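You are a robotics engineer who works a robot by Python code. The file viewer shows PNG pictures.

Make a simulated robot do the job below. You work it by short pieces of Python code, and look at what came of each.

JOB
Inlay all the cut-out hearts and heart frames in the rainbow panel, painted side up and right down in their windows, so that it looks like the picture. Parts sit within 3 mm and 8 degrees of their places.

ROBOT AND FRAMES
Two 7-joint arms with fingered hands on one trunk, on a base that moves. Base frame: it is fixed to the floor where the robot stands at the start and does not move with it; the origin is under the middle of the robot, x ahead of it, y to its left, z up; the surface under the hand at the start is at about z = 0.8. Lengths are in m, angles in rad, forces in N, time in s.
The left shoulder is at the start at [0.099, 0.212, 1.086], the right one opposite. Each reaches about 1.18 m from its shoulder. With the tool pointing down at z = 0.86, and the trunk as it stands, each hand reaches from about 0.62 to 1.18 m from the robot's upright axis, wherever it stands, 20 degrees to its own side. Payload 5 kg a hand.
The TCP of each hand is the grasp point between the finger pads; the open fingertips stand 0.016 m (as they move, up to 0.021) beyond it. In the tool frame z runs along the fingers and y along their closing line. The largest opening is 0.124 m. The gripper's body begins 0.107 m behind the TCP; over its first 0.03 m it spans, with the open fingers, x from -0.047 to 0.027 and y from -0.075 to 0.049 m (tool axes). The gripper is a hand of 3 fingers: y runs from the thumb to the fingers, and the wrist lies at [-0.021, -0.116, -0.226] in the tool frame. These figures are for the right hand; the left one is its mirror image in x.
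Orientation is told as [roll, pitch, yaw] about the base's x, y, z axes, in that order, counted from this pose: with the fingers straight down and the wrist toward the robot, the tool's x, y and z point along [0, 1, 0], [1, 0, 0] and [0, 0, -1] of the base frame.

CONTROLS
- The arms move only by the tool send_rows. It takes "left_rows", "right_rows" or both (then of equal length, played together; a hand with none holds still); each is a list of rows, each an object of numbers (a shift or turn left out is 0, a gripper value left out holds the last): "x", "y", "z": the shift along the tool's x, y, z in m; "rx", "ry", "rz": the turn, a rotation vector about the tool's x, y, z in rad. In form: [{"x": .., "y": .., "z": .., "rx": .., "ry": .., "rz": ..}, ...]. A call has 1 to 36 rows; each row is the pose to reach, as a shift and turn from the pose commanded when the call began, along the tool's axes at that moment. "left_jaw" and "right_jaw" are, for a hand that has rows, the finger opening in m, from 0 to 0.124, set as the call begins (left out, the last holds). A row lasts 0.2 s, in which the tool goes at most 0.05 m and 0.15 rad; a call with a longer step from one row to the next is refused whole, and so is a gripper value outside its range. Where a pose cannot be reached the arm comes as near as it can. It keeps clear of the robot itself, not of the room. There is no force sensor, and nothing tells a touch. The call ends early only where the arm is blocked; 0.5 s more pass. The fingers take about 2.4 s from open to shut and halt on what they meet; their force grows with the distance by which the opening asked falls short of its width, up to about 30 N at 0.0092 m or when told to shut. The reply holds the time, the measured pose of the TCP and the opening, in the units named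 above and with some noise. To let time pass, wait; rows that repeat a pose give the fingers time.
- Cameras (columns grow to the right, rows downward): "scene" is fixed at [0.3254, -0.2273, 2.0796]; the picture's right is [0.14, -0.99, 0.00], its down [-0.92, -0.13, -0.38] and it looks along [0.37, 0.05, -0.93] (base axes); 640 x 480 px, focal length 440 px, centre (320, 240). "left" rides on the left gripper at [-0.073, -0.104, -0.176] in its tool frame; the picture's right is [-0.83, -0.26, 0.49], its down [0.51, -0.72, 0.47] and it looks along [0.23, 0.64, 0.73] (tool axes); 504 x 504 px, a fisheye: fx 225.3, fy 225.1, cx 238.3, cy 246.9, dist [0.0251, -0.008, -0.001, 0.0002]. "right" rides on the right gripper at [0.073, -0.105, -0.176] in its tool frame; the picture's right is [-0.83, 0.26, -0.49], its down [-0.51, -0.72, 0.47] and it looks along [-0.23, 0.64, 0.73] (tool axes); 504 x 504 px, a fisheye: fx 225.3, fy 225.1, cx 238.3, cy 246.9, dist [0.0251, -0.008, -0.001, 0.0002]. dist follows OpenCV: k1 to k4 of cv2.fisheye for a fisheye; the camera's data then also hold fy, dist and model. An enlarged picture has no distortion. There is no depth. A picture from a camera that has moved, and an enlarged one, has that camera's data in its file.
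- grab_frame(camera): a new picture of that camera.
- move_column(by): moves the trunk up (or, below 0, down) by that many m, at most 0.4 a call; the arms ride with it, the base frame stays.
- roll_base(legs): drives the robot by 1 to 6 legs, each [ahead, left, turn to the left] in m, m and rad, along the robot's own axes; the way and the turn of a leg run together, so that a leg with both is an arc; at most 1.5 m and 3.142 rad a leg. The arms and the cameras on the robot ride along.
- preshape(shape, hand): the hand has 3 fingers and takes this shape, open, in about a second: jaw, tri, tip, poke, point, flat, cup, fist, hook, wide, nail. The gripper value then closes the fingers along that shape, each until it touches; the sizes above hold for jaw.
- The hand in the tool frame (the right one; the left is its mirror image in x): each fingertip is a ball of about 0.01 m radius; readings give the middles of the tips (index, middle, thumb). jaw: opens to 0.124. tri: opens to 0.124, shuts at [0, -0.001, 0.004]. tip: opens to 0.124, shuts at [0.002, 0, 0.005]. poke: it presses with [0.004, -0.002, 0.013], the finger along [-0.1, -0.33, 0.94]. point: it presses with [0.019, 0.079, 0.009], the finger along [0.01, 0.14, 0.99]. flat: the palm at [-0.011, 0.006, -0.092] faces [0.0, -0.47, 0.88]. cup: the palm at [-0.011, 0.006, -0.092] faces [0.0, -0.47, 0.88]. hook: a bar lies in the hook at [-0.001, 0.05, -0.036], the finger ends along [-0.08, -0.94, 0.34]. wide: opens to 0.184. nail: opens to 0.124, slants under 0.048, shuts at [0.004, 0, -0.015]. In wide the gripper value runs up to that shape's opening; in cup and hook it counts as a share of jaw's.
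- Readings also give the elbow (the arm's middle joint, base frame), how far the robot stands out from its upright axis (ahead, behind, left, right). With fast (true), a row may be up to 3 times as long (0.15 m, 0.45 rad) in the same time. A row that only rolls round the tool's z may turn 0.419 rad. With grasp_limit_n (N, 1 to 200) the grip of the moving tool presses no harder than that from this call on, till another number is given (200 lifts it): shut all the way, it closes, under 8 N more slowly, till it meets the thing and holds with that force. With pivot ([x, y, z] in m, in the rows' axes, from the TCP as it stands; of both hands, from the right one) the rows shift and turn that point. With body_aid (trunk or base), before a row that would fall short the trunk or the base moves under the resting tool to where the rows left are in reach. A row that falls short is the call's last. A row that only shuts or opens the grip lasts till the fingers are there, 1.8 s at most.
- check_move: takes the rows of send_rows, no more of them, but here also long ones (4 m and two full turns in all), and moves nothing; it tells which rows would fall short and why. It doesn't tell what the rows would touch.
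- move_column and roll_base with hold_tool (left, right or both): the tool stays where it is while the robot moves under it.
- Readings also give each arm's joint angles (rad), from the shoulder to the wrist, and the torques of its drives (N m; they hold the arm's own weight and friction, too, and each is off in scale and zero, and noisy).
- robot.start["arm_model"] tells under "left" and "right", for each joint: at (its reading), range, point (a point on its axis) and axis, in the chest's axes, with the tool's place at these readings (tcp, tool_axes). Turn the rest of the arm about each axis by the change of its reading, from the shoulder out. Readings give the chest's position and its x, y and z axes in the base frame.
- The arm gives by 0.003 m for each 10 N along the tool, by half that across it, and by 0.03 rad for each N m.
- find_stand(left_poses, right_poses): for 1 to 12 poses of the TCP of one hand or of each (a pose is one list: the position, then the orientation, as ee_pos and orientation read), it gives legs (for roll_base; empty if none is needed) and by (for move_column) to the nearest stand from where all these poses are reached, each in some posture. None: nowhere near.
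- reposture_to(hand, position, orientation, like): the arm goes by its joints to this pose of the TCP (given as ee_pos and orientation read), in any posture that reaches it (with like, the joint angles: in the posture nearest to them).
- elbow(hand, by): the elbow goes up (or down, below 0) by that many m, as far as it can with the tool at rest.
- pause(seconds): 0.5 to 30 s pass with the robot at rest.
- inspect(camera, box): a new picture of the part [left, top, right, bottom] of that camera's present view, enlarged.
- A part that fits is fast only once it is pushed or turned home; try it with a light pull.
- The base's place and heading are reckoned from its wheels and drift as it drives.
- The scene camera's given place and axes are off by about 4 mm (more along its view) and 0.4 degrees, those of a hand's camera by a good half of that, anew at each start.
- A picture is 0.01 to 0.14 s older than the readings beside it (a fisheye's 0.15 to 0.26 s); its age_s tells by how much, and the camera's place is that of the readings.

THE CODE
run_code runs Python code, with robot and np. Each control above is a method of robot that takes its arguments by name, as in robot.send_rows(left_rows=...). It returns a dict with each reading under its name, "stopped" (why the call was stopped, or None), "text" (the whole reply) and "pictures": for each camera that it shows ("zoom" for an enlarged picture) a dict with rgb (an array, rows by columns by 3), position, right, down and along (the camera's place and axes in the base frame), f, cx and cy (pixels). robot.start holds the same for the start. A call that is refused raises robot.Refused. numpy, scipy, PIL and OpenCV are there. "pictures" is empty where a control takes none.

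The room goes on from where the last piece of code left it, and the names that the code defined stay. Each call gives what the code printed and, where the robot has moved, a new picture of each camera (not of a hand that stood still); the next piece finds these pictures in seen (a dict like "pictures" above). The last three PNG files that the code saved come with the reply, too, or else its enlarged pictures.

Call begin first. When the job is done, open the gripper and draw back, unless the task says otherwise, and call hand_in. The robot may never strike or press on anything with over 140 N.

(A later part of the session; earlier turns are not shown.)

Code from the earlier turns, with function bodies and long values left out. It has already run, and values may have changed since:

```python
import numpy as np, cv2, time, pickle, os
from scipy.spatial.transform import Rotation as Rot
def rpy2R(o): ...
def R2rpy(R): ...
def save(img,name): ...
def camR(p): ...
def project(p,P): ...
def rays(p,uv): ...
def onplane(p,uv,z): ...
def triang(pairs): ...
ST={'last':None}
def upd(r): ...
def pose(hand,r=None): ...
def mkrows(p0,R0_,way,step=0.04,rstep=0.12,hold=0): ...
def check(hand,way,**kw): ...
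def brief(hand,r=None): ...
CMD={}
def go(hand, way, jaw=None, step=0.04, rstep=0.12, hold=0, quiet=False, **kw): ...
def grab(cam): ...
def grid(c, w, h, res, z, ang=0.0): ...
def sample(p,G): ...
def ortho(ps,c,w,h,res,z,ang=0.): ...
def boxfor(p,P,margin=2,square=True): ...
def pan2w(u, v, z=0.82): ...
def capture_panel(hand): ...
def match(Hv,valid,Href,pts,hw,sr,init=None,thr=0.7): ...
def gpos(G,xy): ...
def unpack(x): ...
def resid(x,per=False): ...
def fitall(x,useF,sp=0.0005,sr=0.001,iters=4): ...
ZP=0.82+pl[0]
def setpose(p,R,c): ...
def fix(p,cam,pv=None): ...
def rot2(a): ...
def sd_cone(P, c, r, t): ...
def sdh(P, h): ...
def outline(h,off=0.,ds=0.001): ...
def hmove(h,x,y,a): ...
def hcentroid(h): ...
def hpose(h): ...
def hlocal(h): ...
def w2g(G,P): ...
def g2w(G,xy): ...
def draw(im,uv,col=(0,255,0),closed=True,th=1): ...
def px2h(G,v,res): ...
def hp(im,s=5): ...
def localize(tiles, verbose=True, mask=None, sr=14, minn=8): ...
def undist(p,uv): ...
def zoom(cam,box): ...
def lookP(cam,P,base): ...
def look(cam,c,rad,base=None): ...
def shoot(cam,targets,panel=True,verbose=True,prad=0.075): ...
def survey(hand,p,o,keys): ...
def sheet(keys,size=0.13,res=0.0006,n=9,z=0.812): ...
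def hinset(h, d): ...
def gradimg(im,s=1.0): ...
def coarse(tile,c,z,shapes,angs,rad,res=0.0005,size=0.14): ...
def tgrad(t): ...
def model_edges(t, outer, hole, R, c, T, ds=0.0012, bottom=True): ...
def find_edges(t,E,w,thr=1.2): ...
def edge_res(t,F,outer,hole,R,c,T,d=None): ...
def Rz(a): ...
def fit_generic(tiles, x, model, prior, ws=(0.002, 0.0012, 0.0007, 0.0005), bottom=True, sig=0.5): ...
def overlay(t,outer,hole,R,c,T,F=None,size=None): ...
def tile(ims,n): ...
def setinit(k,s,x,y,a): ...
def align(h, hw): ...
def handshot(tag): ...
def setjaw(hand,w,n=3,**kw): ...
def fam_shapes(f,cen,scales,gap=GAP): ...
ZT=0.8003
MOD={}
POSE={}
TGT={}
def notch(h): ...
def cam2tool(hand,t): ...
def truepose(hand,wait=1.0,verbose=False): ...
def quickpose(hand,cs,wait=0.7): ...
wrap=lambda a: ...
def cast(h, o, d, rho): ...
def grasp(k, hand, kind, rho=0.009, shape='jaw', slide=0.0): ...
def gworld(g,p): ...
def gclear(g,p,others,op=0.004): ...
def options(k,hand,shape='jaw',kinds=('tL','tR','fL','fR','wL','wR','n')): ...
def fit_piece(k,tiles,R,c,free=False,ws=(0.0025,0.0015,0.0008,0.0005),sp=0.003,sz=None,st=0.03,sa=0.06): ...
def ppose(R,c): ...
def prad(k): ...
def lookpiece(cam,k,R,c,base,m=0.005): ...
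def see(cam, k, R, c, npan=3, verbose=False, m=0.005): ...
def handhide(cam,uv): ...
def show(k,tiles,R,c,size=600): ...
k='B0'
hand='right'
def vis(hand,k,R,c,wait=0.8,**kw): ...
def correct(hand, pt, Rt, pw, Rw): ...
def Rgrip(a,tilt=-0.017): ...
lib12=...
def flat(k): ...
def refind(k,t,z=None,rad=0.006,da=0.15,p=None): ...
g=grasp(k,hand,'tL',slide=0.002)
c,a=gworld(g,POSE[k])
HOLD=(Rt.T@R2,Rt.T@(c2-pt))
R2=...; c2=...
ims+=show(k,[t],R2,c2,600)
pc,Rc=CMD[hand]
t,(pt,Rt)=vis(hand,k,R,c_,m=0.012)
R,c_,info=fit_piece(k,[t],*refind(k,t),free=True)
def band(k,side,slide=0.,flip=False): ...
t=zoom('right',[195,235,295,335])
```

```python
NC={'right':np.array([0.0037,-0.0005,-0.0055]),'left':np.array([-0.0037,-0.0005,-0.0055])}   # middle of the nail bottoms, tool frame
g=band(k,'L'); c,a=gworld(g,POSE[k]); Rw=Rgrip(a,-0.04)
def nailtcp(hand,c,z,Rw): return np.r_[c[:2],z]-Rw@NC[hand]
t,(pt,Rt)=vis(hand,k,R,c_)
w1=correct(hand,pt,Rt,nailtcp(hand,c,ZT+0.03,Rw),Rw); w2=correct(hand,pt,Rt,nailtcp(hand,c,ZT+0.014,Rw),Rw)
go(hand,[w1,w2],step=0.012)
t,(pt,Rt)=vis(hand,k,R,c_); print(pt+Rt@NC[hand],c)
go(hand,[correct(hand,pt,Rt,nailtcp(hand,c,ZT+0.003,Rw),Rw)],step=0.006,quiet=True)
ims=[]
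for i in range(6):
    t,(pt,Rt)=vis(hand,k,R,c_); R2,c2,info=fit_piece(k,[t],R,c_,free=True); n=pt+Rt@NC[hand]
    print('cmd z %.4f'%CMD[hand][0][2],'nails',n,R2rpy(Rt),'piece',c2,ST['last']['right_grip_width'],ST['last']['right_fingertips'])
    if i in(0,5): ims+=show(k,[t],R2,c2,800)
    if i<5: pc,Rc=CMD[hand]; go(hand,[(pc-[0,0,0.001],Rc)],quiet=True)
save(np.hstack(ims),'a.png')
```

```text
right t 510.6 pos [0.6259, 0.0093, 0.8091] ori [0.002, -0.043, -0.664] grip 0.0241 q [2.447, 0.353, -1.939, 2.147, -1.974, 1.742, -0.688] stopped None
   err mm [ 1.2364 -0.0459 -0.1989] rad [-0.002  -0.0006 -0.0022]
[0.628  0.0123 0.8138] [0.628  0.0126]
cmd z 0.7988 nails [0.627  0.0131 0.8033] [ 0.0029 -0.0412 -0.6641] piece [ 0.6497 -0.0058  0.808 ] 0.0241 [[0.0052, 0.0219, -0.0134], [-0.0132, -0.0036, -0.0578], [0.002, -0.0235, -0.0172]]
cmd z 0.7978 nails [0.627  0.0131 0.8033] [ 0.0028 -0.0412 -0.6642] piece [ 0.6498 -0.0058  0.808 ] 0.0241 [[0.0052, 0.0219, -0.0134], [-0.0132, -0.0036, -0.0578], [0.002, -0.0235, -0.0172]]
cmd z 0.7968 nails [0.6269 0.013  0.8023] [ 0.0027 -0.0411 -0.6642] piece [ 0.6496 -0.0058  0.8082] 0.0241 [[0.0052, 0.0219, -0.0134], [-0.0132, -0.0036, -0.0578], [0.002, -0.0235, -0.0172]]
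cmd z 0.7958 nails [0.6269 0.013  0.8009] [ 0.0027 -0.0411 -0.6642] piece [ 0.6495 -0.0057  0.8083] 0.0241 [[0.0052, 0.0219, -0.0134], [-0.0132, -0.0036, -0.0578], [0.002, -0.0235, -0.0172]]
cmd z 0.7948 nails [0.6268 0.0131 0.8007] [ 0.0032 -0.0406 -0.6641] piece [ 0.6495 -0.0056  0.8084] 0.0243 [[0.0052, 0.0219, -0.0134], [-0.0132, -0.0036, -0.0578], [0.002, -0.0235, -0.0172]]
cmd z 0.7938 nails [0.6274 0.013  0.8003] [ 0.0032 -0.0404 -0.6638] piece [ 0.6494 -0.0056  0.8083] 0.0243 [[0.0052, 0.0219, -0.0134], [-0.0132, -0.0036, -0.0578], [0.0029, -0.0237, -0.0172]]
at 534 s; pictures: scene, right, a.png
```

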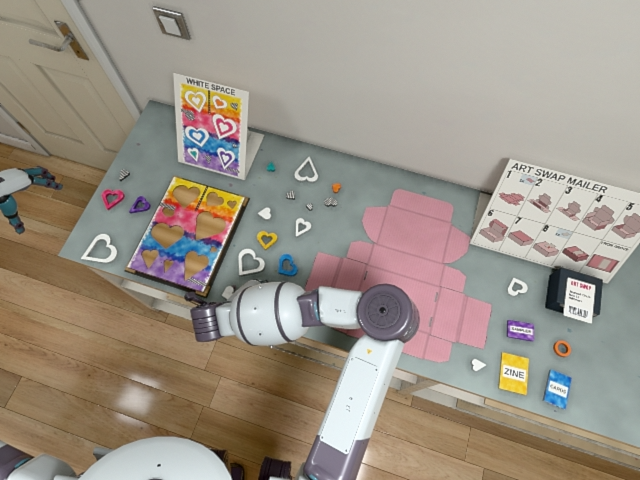

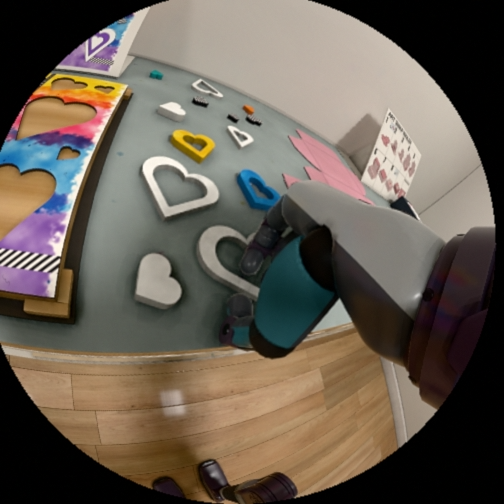

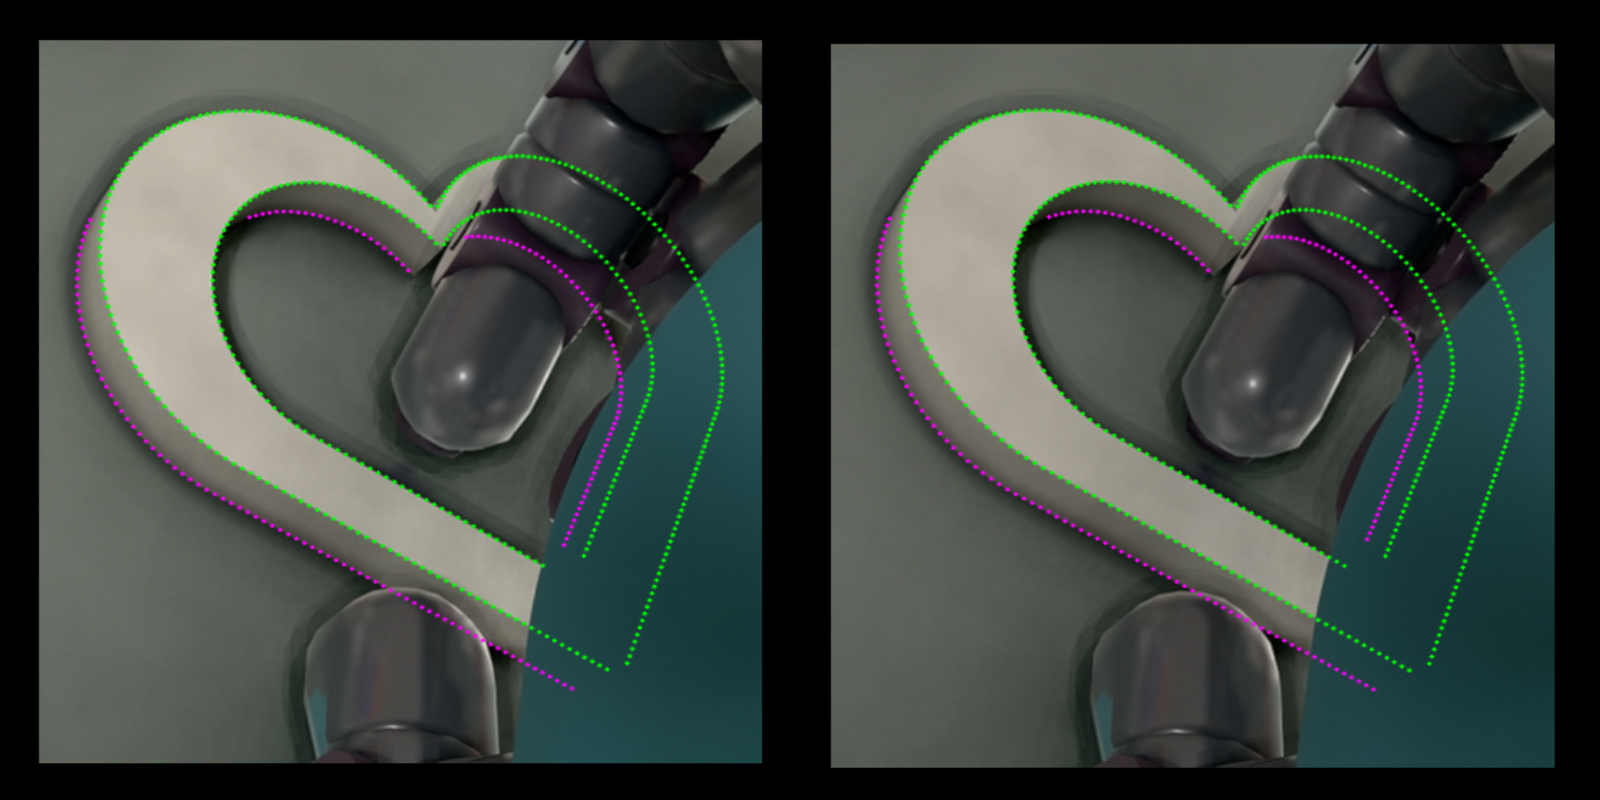

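```python
pc,Rc=CMD[hand]; go(hand,[(pc+[0,0,0.003],Rc)],quiet=True)
t,(pt,Rt)=vis(hand,k,R,c_); print('nails',pt+Rt@NC[hand])
r=upd(robot.send_rows(right_rows=[{}]*4,right_jaw=0.0,grasp_limit_n=5)); brief(hand)
t,(pt,Rt)=vis(hand,k,R,c_); R2,c2,info=fit_piece(k,[t],*refind(k,t),free=True)
print('closed',pt+Rt@NC[hand],R2rpy(Rt),'piece',c2,Rot.from_matrix(R2).as_rotvec(),info['inl'],ST['last']['right_grip_width'],ST['last']['right_fingertips'])
ims=show(k,[t],R2,c2,600)
for i in range(3):
    pc,Rc=CMD[hand]; go(hand,[(pc+[0,0,0.002],Rc)],quiet=True)
    t,(pt,Rt)=vis(hand,k,R2,c2,m=0.008,wait=0.5); R2,c2,info=fit_piece(k,[t],R2,c2+[0,0,0.001],free=True,st=0.1)
    print(ST['last']['time_s'],'lifted',pt+Rt@NC[hand],R2rpy(Rt),'piece',c2,Rot.from_matrix(R2).as_rotvec(),'inl %.2f'%info['inl'],ST['last']['right_grip_width'],ST['last']['right_fingertips'],'in hand',Rt.T@(c2-pt))
    if i!=1: ims+=show(k,[t],R2,c2,600)
save(np.hstack(ims),'a.png')
```

```text
nails [0.6275 0.0131 0.8016]
right t 542.4 pos [0.6247, 0.0106, 0.7961] ori [0.004, -0.041, -0.665] grip 0.0029 q [2.429, 0.347, -1.95, 2.143, -1.993, 1.737, -0.679] stopped None
closed [0.6274 0.0131 0.8018] [ 0.003  -0.0413 -0.6643] piece [ 0.6481 -0.0028  0.8082] [-0.     -0.      0.0977] 0.5189003436426117 0.0029 [[0.0064, 0.0083, -0.0142], [-0.0128, -0.004, -0.0677], [0.0027, -0.0148, -0.017]]
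546.7 lifted [0.6275 0.0131 0.8037] [ 0.0029 -0.0413 -0.6642] piece [ 0.6485 -0.0022  0.8092] [-0.0128  0.0147  0.1199] inl 0.55 0.0033 [[0.0064, 0.0083, -0.0142], [-0.0128, -0.004, -0.0677], [0.0027, -0.0148, -0.017]] in hand [ 0.0047  0.0257 -0.0099]
550.1 lifted [0.6274 0.013  0.8058] [ 0.0026 -0.0413 -0.6642] piece [ 0.6486 -0.0018  0.8108] [-0.0346  0.032   0.1323] inl 0.55 0.0028 [[0.0064, 0.0083, -0.0142], [-0.0128, -0.004, -0.0677], [0.0027, -0.0148, -0.017]] in hand [ 0.0051  0.0255 -0.0094]
553.5 lifted [0.6274 0.013  0.8078] [ 0.0026 -0.0411 -0.6641] piece [ 0.6489 -0.0017  0.8123] [-0.0614  0.0497  0.1398] inl 0.54 0.0028 [[0.0064, 0.0083, -0.0142], [-0.0128, -0.004, -0.0677], [0.0027, -0.0148, -0.017]] in hand [ 0.0054  0.0256 -0.0089]
at 554 s; pictures: scene, right, a.png
```

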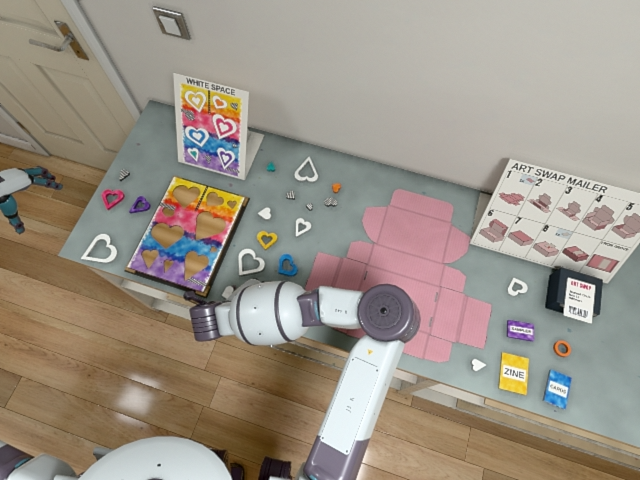

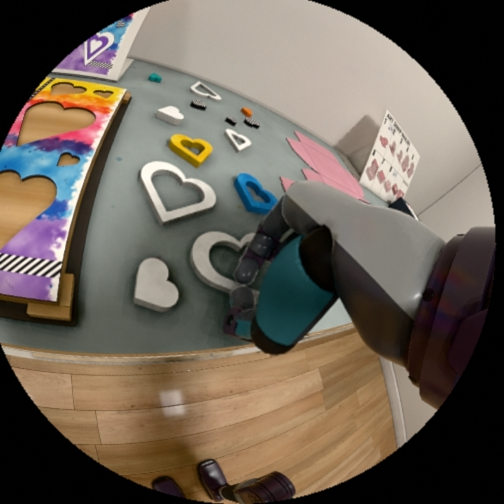

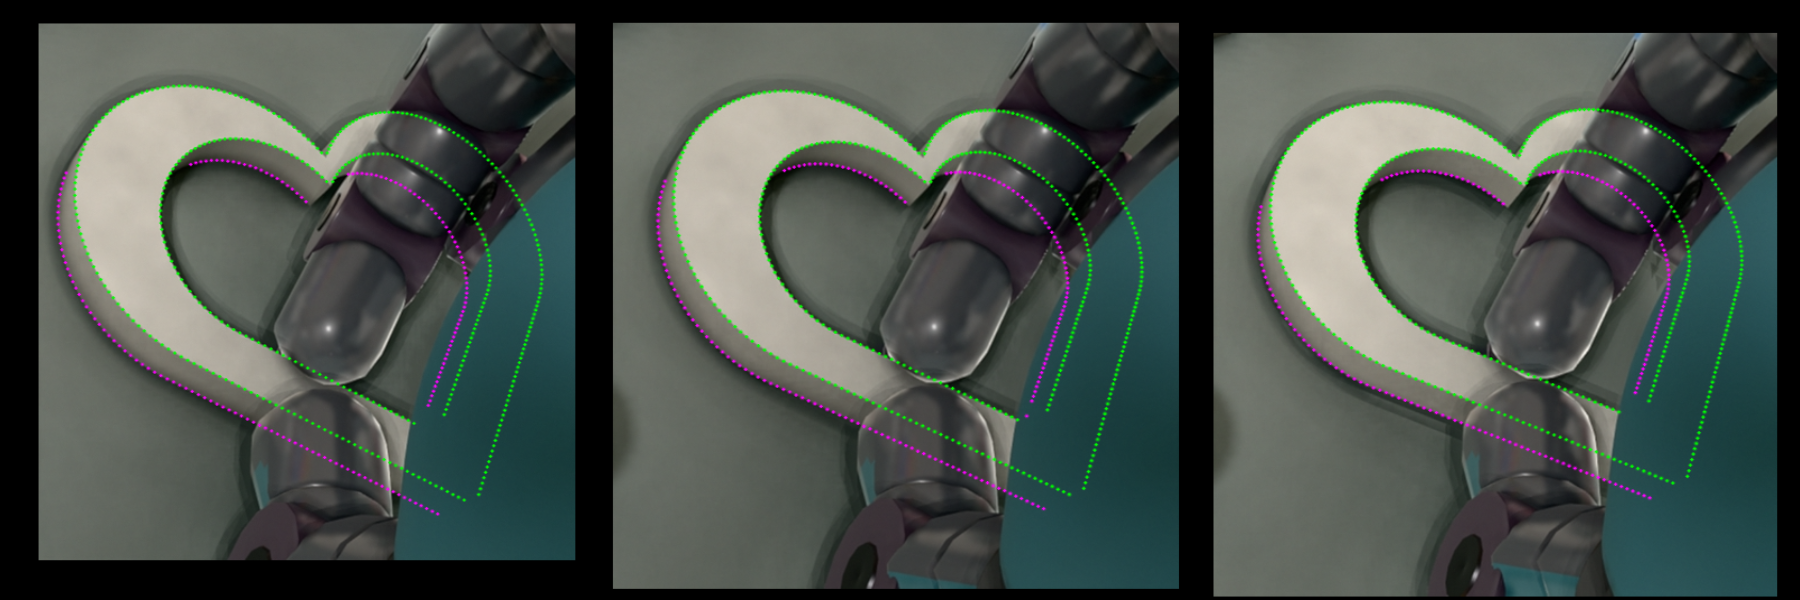

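```python
ims=[]
def tiltof(R): return np.array([R[2,0],R[2,1]])
def lowest(k,R,c):
    P=outline(MOD[k]['outer'],0,0.002)[0]; z=(np.c_[P,np.full(len(P),-MOD[k]['T'])]@R.T+c)[:,2]; return z.min(),z.max()
for i,dz in enumerate((0.002,0.003,0.003,0.003,0.003,0,0)):
    pc,Rc=CMD[hand]; go(hand,[(pc+[0,0,dz],Rc)],quiet=True)
    t,(pt,Rt)=vis(hand,k,R2,c2,m=0.008,wait=0.5 if dz else 5); R2,c2,info=fit_piece(k,[t],R2,c2+[0,0,dz*0.6],free=True,st=0.1,sp=0.003)
    print(ST['last']['time_s'],'nails',pt+Rt@NC[hand],'piece',c2,Rot.from_matrix(R2).as_rotvec(),'bottom z',np.round(lowest(k,R2,c2),4),'inl %.2f'%info['inl'],ST['last']['right_grip_width'],'in hand',Rt.T@(c2-pt))
    if i in(2,4,6): ims+=show(k,[t],R2,c2,600)
save(np.hstack(ims),'a.png')
```

```text
557.2 nails [0.6274 0.013  0.8096] piece [ 0.6488 -0.0015  0.8142] [-0.0766  0.0634  0.141 ] bottom z [0.801  0.8105] inl 0.55 0.0028 in hand [ 0.0055  0.0255 -0.009 ]
560.7 nails [0.6274 0.013  0.8126] piece [ 0.6488 -0.0015  0.8172] [-0.0768  0.0642  0.1411] bottom z [0.804  0.8136] inl 0.54 0.0028 in hand [ 0.0055  0.0255 -0.009 ]
564.3 nails [0.6274 0.013  0.8155] piece [ 0.6489 -0.0016  0.82  ] [-0.077   0.0646  0.1413] bottom z [0.8068 0.8164] inl 0.55 0.0027 in hand [ 0.0055  0.0255 -0.0089]
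567.9 nails [0.6275 0.013  0.8186] piece [ 0.6491 -0.0016  0.8229] [-0.0781  0.0641  0.1412] bottom z [0.8097 0.8194] inl 0.53 0.0027 in hand [ 0.0055  0.0256 -0.0088]
571.4 nails [0.6275 0.013  0.8214] piece [ 0.6489 -0.0014  0.826 ] [-0.0785  0.0645  0.1409] bottom z [0.8128 0.8225] inl 0.54 0.0027 in hand [ 0.0055  0.0254 -0.009 ]
579.3 nails [0.6276 0.0131 0.8214] piece [ 0.649  -0.0014  0.8259] [-0.0788  0.0648  0.141 ] bottom z [0.8126 0.8224] inl 0.53 0.0027 in hand [ 0.0055  0.0255 -0.0089]
587.1 nails [0.6276 0.0131 0.8213] piece [ 0.6491 -0.0015  0.8258] [-0.0789  0.0642  0.1412] bottom z [0.8125 0.8222] inl 0.54 0.0027 in hand [ 0.0055  0.0256 -0.0089]
at 588 s; pictures: scene, right, a.png
```

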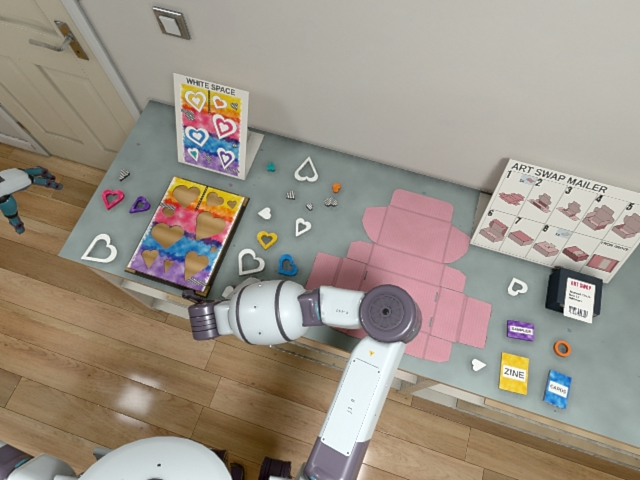

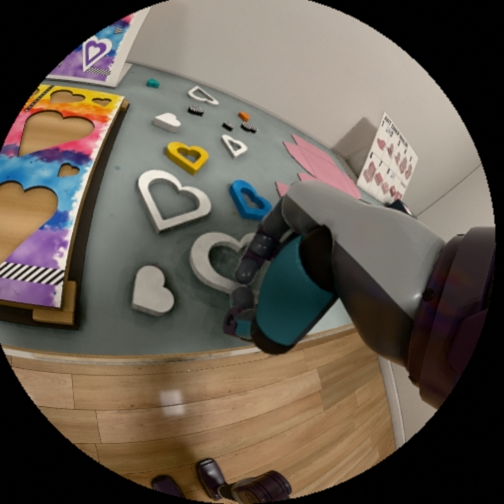

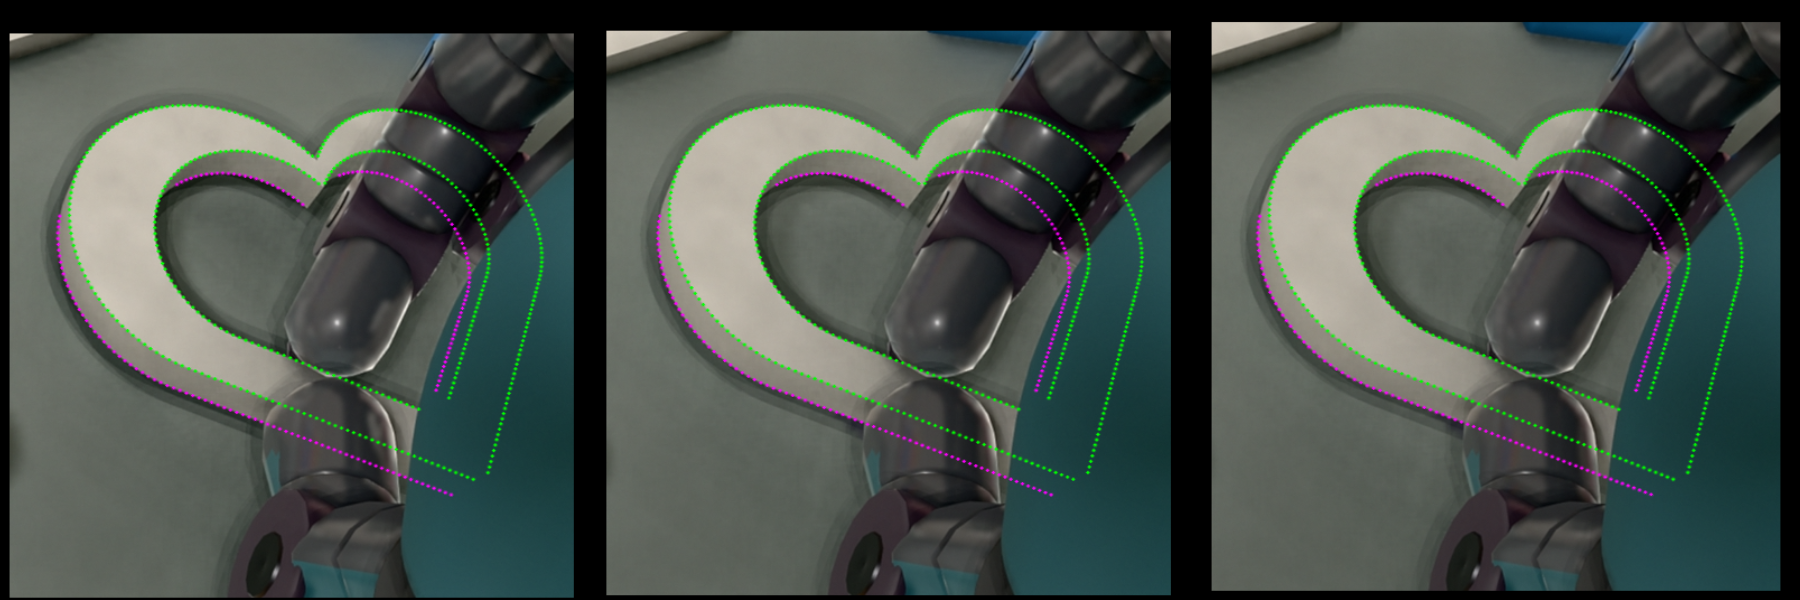

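```python
lib13=r'''
H={}   # hand -> part held, its pose in the tool frame
def sethold(hand,k,pt,Rt,R,c): H[hand]=dict(k=k,R=Rt.T@R,c=Rt.T@(c-pt),off=(CMD[hand][0]-pt),dR=CMD[hand][1]@Rt.T)
def expect(hand):
    h=H[hand]; pc,Rc=CMD[hand]; Rt=h['dR'].T@Rc; pt=pc-h['off']; return Rt@h['R'],pt+Rt@h['c']
def cmdfor(hand,Rd,cd):
    h=H[hand]; Rt=Rd@h['R'].T; return np.asarray(cd)-Rt@h['c']+h['off'],h['dR']@Rt
def rimz(k): return ZP if (k[0]=='S' or k[1]=='0') else ZF+MOD[k[0]+str(int(k[1])-1)]['T']
def want(k,hgt,p=None):
    p=TGT[k] if p is None else p
    return Rz(p[2]),np.r_[p[:2],rimz(k)+hgt+MOD[k]['T']]
def margin(k,R,c,p=None):
    # least gap between the part's bottom outline and its hole, seen from above
    p=TGT[k] if p is None else p; h=MOD[k]['outer']; P=outline(h,0,0.001)[0]; P=P[np.linalg.norm(P-h[6:8],axis=1)>0.003]
    W=(np.c_[P,np.full(len(P),-MOD[k]['T'])]@R.T+c); L=(W[:,:2]-p[:2])@rot2(p[2])
    return -(sdh(L,h)-0.00047).max(),W[:,2].min()-rimz(k),W[:,2].max()-rimz(k)
def report(k,R,c,info=None,tag=''):
    cb=c-R[:,2]*MOD[k]['T']; e=cb[:2]-TGT[k][:2]; m=margin(k,R,c)
    print(tag,k,'err mm %.2f %.2f'%tuple(e*1000),'turn %.1f'%(wrap(ppose(R,c)[2]-TGT[k][2])*1000),'tilt %.0f %.0f'%tuple(R[:2,2]*1000),'margin %.2f'%(m[0]*1000),'bottom %.2f..%.2f'%(m[1]*1000,m[2]*1000),('inl %.2f med %.2f'%(info['inl'],info['med']) if info else ''))
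def track(hand,obs=None,wait=0.8,m=0.007,guess=None,**kw):
    k=H[hand]['k']
    if wait: upd(robot.pause(seconds=wait))
    Rg,cg=guess or expect(hand); t,b=see(hand,k,Rg,cg,m=m); pt,Rt=cam2tool(hand,b); tl=[t]
    if guess is None: Rg,cg=Rt@H[hand]['R'],pt+Rt@H[hand]['c']
    if obs:
        t2,b2=see(obs,k,Rg,cg,m=m)
        if t2 is not None and t2['loc'] is not None: tl.append(t2)
    kw.setdefault('ws',(0.0015,0.001,0.0006,0.0005))
    R,c,info=fit_piece(k,tl,Rg,cg,free=True,**kw); sethold(hand,k,pt,Rt,R,c)
    ST['tl']=tl; ST['pt']=(pt,Rt); ST['fit']=(R,c,info); return R,c,info
def pics(k,size=700):
    R,c,_=ST['fit']; return show(k,ST['tl'],R,c,size)
'''
open('lib13.py','w').write(lib13); exec(lib13)
ZF=ZP-0.004
sethold(hand,k,pt,Rt,R2,c2)
wl=[([0.98,0.58,0.93],rpy2R([0,0,-1.1]))]
tx=check('left',wl)['text']; print(tx)
if tx.startswith('every'): go('left',wl)
pc,Rc=CMD[hand]
way=[(pc+[0,0,0.05],Rc),cmdfor(hand,*want(k,0.04)),cmdfor(hand,*want(k,0.008))]
tx=check(hand,way,step=0.02)['text']; print(tx); assert tx.startswith('every')
go(hand,way,step=0.02)
R2,c2,info=track(hand,wait=1.2); report(k,R2,c2,info,'own')
R2,c2,info=track(hand,'left',wait=0); report(k,R2,c2,info,'both')
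save(np.hstack(pics(k,800)),'a.png')
```

```text
left hand would fall short: row 6, 7 (row 6: the arm is stretched; short by 0.012 m and 0.035 rad; no clear posture reaches the last pose from here; it does with the base 0.2 m ahead and 0.0 to the left; with body_aid the robot looks for a place from which the rows are in reach)
left fingertips at the last pose, as now bent (base frame): [[1.003, 0.515, 0.927], [1.026, 0.526, 0.926], [0.946, 0.647, 0.929]]
every row is in reach
right fingertips at the last pose, as now bent (base frame): [[0.776, 0.331, 0.841], [0.75, 0.32, 0.893], [0.755, 0.342, 0.843]]
right t 595.0 pos [0.7677, 0.3316, 0.8257] ori [0.096, -0.033, -0.64] grip 0.0027 q [2.197, -0.244, -1.667, 1.206, -2.175, 1.744, -1.049] stopped None
   err mm [-0.8033 -0.3427 -1.1397] rad [-0.0041  0.0048  0.0016]
own B0 err mm -0.96 0.08 turn 13.4 tilt 32 40 margin -0.72 bottom 5.02..9.82 inl 0.51 med 0.14
both B0 err mm -0.95 0.11 turn 12.6 tilt 33 42 margin -0.71 bottom 4.93..9.93 inl 0.45 med 0.15
at 602 s; pictures: scene, right, a.png
```

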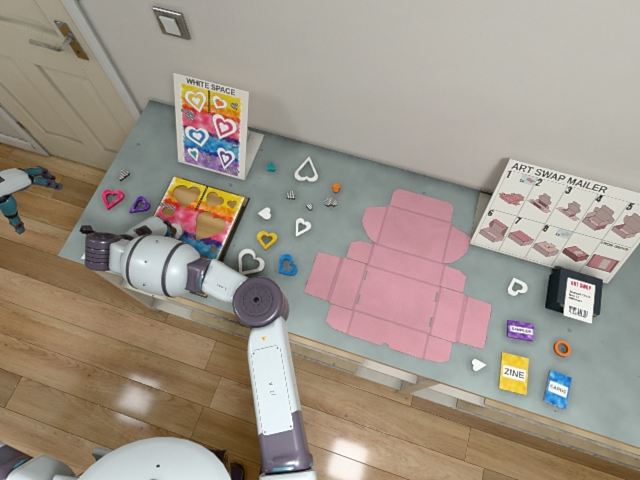

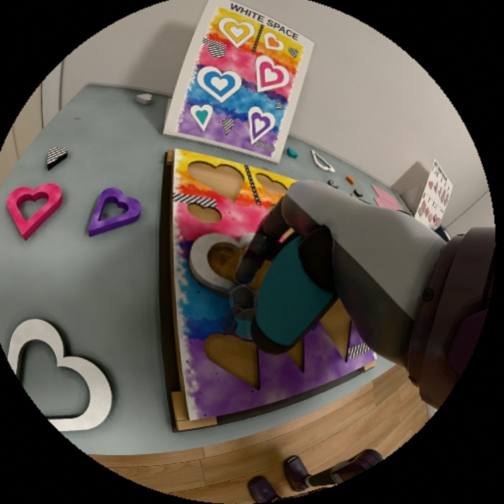

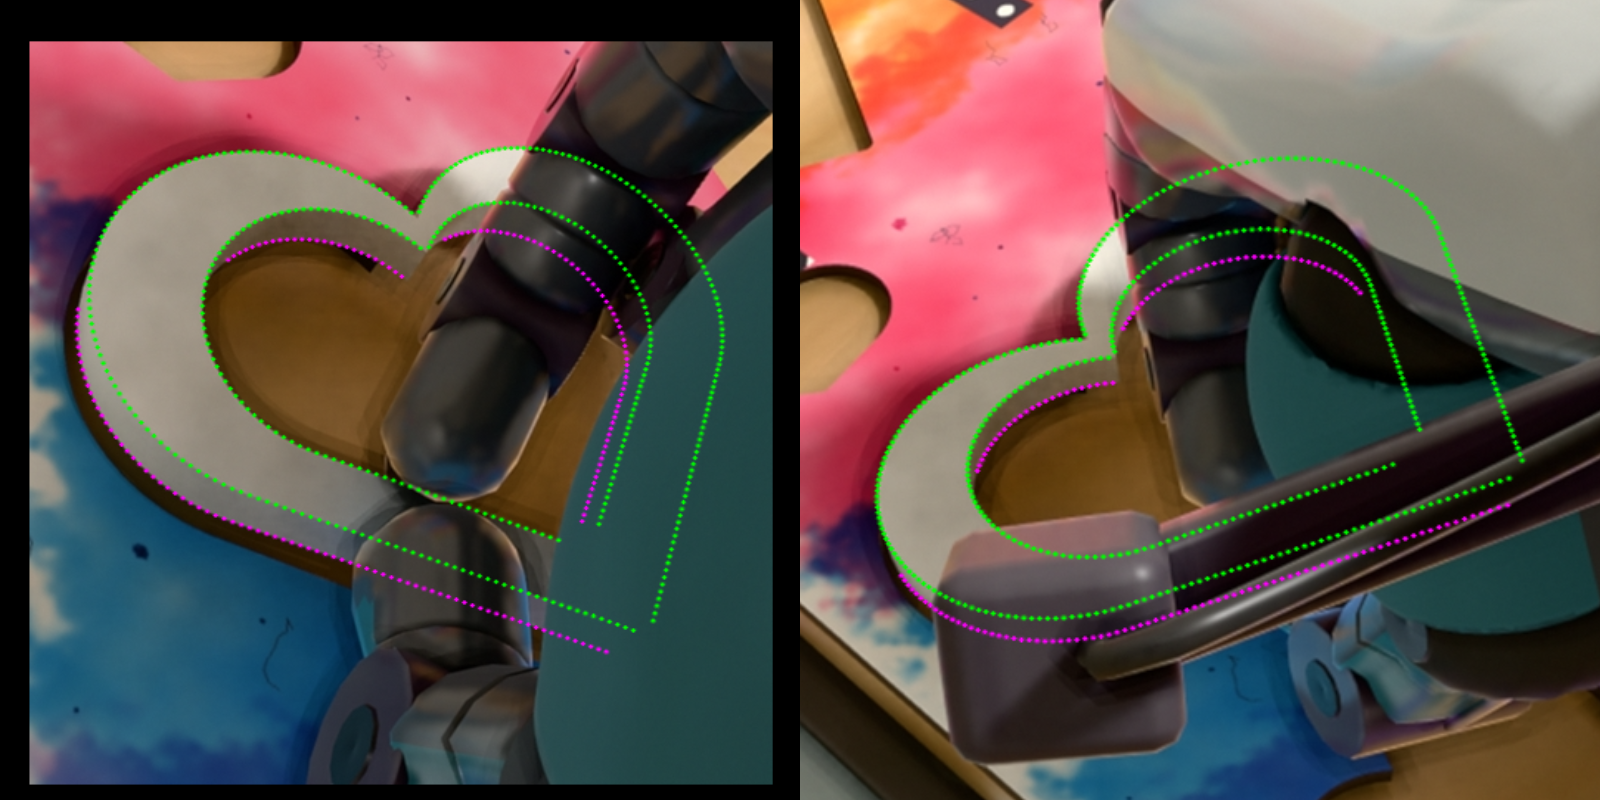

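```python
lib14=r'''
def steer(hand,low=None,dz=0.,level=0.,turn=True,extra=(0,0),step=0.004):
    # move the held part so that its bottom outline is over its hole; low: height of its lowest point over the rim
    k=H[hand]['k']; R,c,_=ST['fit']; T=MOD[k]['T']; p=TGT[k]
    Rd=R.copy()
    if level:
        ax=np.cross(R[:,2],[0,0,1]); Rd=Rot.from_rotvec(ax*level).as_matrix()@Rd
    da=wrap(p[2]-ppose(Rd,c)[2])
    if turn and abs(da)>0.0045: Rd=Rz(da)@Rd
    cb=c-R[:,2]*T; cd=np.r_[p[:2]+np.asarray(extra),cb[2]+dz]+Rd[:,2]*T
    if low is not None: cd[2]+=low-margin(k,Rd,cd)[1]
    return go(hand,[cmdfor(hand,Rd,cd)],quiet=True,step=step)
'''
open('lib14.py','w').write(lib14); exec(lib14)
for i in range(3):
    steer(hand,low=0.002); R2,c2,info=track(hand); report(k,R2,c2,info,'it%d'%i)
    if margin(k,R2,c2)[0]>0.0001: break
save(np.hstack(pics(k,800)),'a.png')
```

```text
it0 B0 err mm 0.02 -0.24 turn -0.4 tilt 33 39 margin 0.26 bottom 2.24..7.01 inl 0.53 med 0.13
at 606 s; pictures: scene, a.png
```

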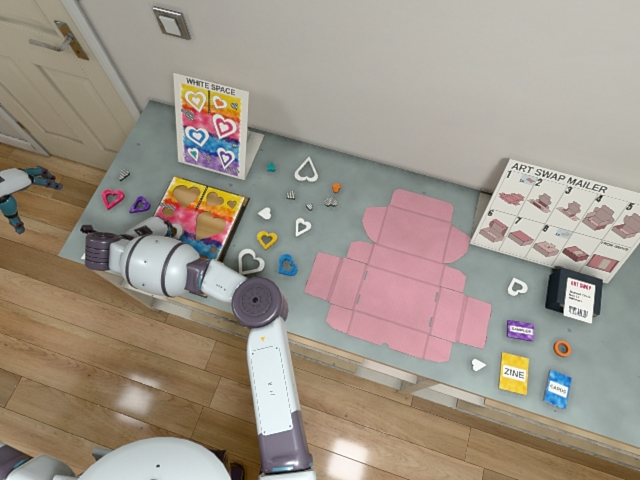

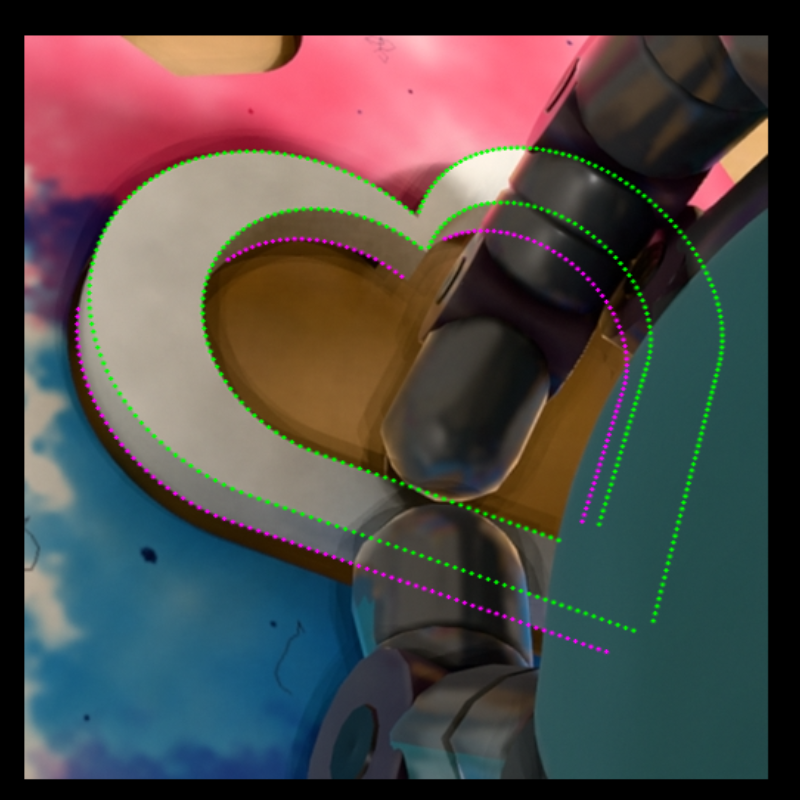

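```python
for i,dz in enumerate((0.002,0.002,0.001,0.001)):
    pc,Rc=CMD[hand]; go(hand,[(pc-[0,0,dz],Rc)],quiet=True)
    R2,c2,info=track(hand); report(k,R2,c2,info,'down%d'%i); pt,Rt=ST['pt']; print('    nails over panel %.2f'%(((pt+Rt@NC[hand])[2]-ZP)*1000), 'cmd-vis',(CMD[hand][0]-pt)*1000)
    if margin(k,R2,c2)[0]<-0.0002: break
save(np.hstack(pics(k,800)),'a.png')
```

```text
down0 B0 err mm 0.06 -0.31 turn -1.7 tilt 32 41 margin 0.15 bottom 0.08..5.01 inl 0.53 med 0.11
    nails over panel 6.12 cmd-vis [-0.5637  0.4804  1.2905]
down1 B0 err mm 0.24 -0.47 turn -2.0 tilt 32 42 margin -0.09 bottom -2.28..2.67 inl 0.50 med 0.12
    nails over panel 4.10 cmd-vis [-0.5204  0.5073  1.3173]
down2 B0 err mm 0.14 -0.30 turn -1.4 tilt 33 43 margin 0.12 bottom -3.17..1.96 inl 0.47 med 0.12
    nails over panel 3.16 cmd-vis [-0.5484  0.4002  1.2569]
down3 B0 err mm 0.30 -0.32 turn -1.3 tilt 29 39 margin 0.01 bottom -4.00..0.57 inl 0.48 med 0.11
    nails over panel 2.07 cmd-vis [-0.5801  0.4077  1.349 ]
at 622 s; pictures: scene, right, a.png
```

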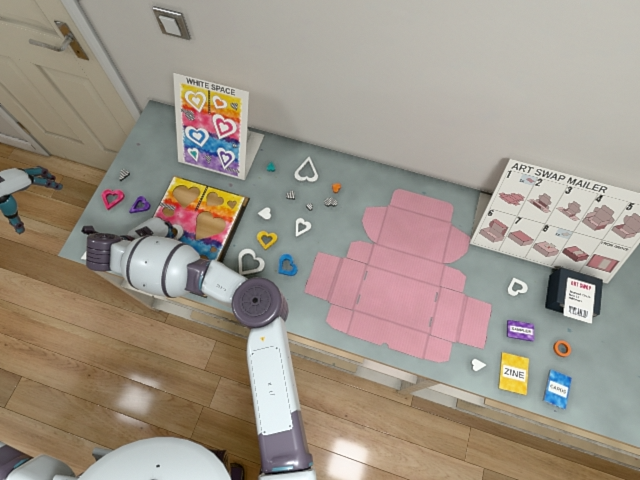

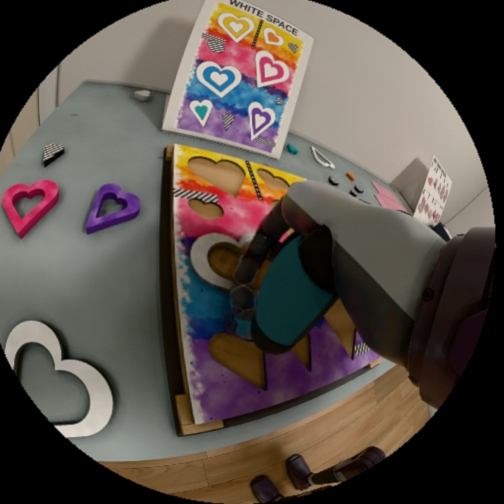

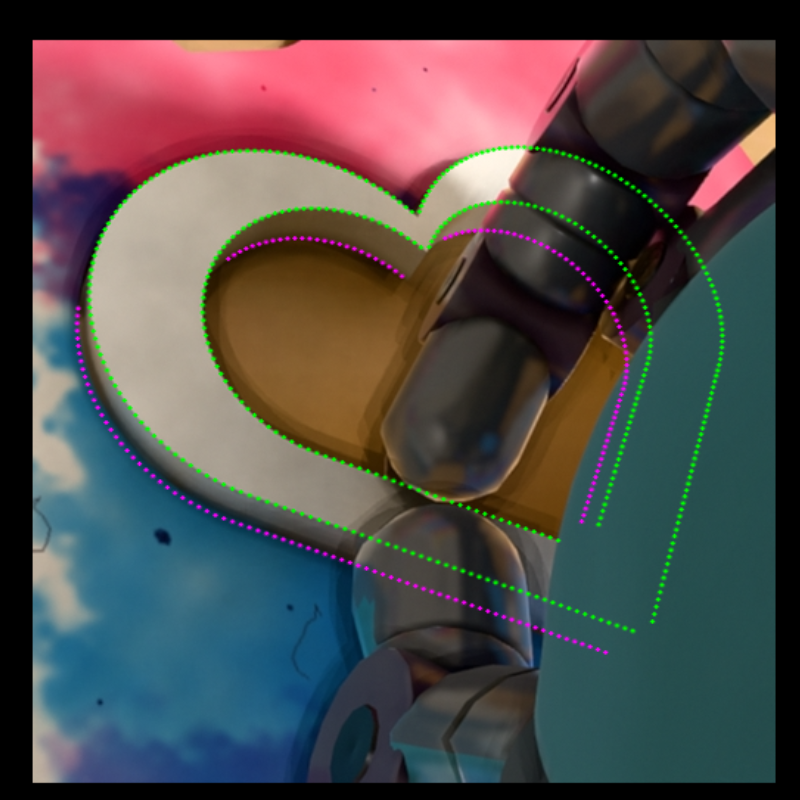

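```python
for i,dz in enumerate((0.001,0.001)):
    pc,Rc=CMD[hand]; go(hand,[(pc-[0,0,dz],Rc)],quiet=True)
    R2,c2,info=track(hand); report(k,R2,c2,info,'down%d'%i); pt,Rt=ST['pt']; print('    nails over panel %.2f'%(((pt+Rt@NC[hand])[2]-ZP)*1000), 'cmd-vis',(CMD[hand][0]-pt)*1000)
setjaw(hand,0.018,5)
R2,c2,info=track(hand,guess=want(k,-0.0035)); report(k,R2,c2,info,'open'); ims=pics(k,700)
pc,Rc=CMD[hand]; go(hand,[(pc+[0,0,0.012],Rc),(pc+[0,0,0.05],Rc)],step=0.012,quiet=True)
R2,c2,info=track(hand,'left',guess=want(k,-0.004)); report(k,R2,c2,info,'clear'); ims+=pics(k,700)
save(np.hstack(ims),'a.png')
```

```text
down0 B0 err mm 0.30 -0.29 turn -1.3 tilt 18 26 margin 0.03 bottom -3.97..-0.98 inl 0.45 med 0.12
    nails over panel 1.04 cmd-vis [-0.569   0.4621  1.3781]
down1 B0 err mm 0.28 -0.29 turn -1.0 tilt 18 26 margin 0.05 bottom -3.94..-0.93 inl 0.46 med 0.11
    nails over panel 1.03 cmd-vis [-0.5716  0.4682  0.3894]
open B0 err mm 0.25 -0.21 turn -8.5 tilt 2 -1 margin -0.05 bottom -4.06..-3.88 inl 0.50 med 0.10
clear B0 err mm 0.35 -0.35 turn -10.0 tilt -0 4 margin -0.25 bottom -4.44..-4.07 inl 0.48 med 0.20
at 643 s; pictures: scene, right
```

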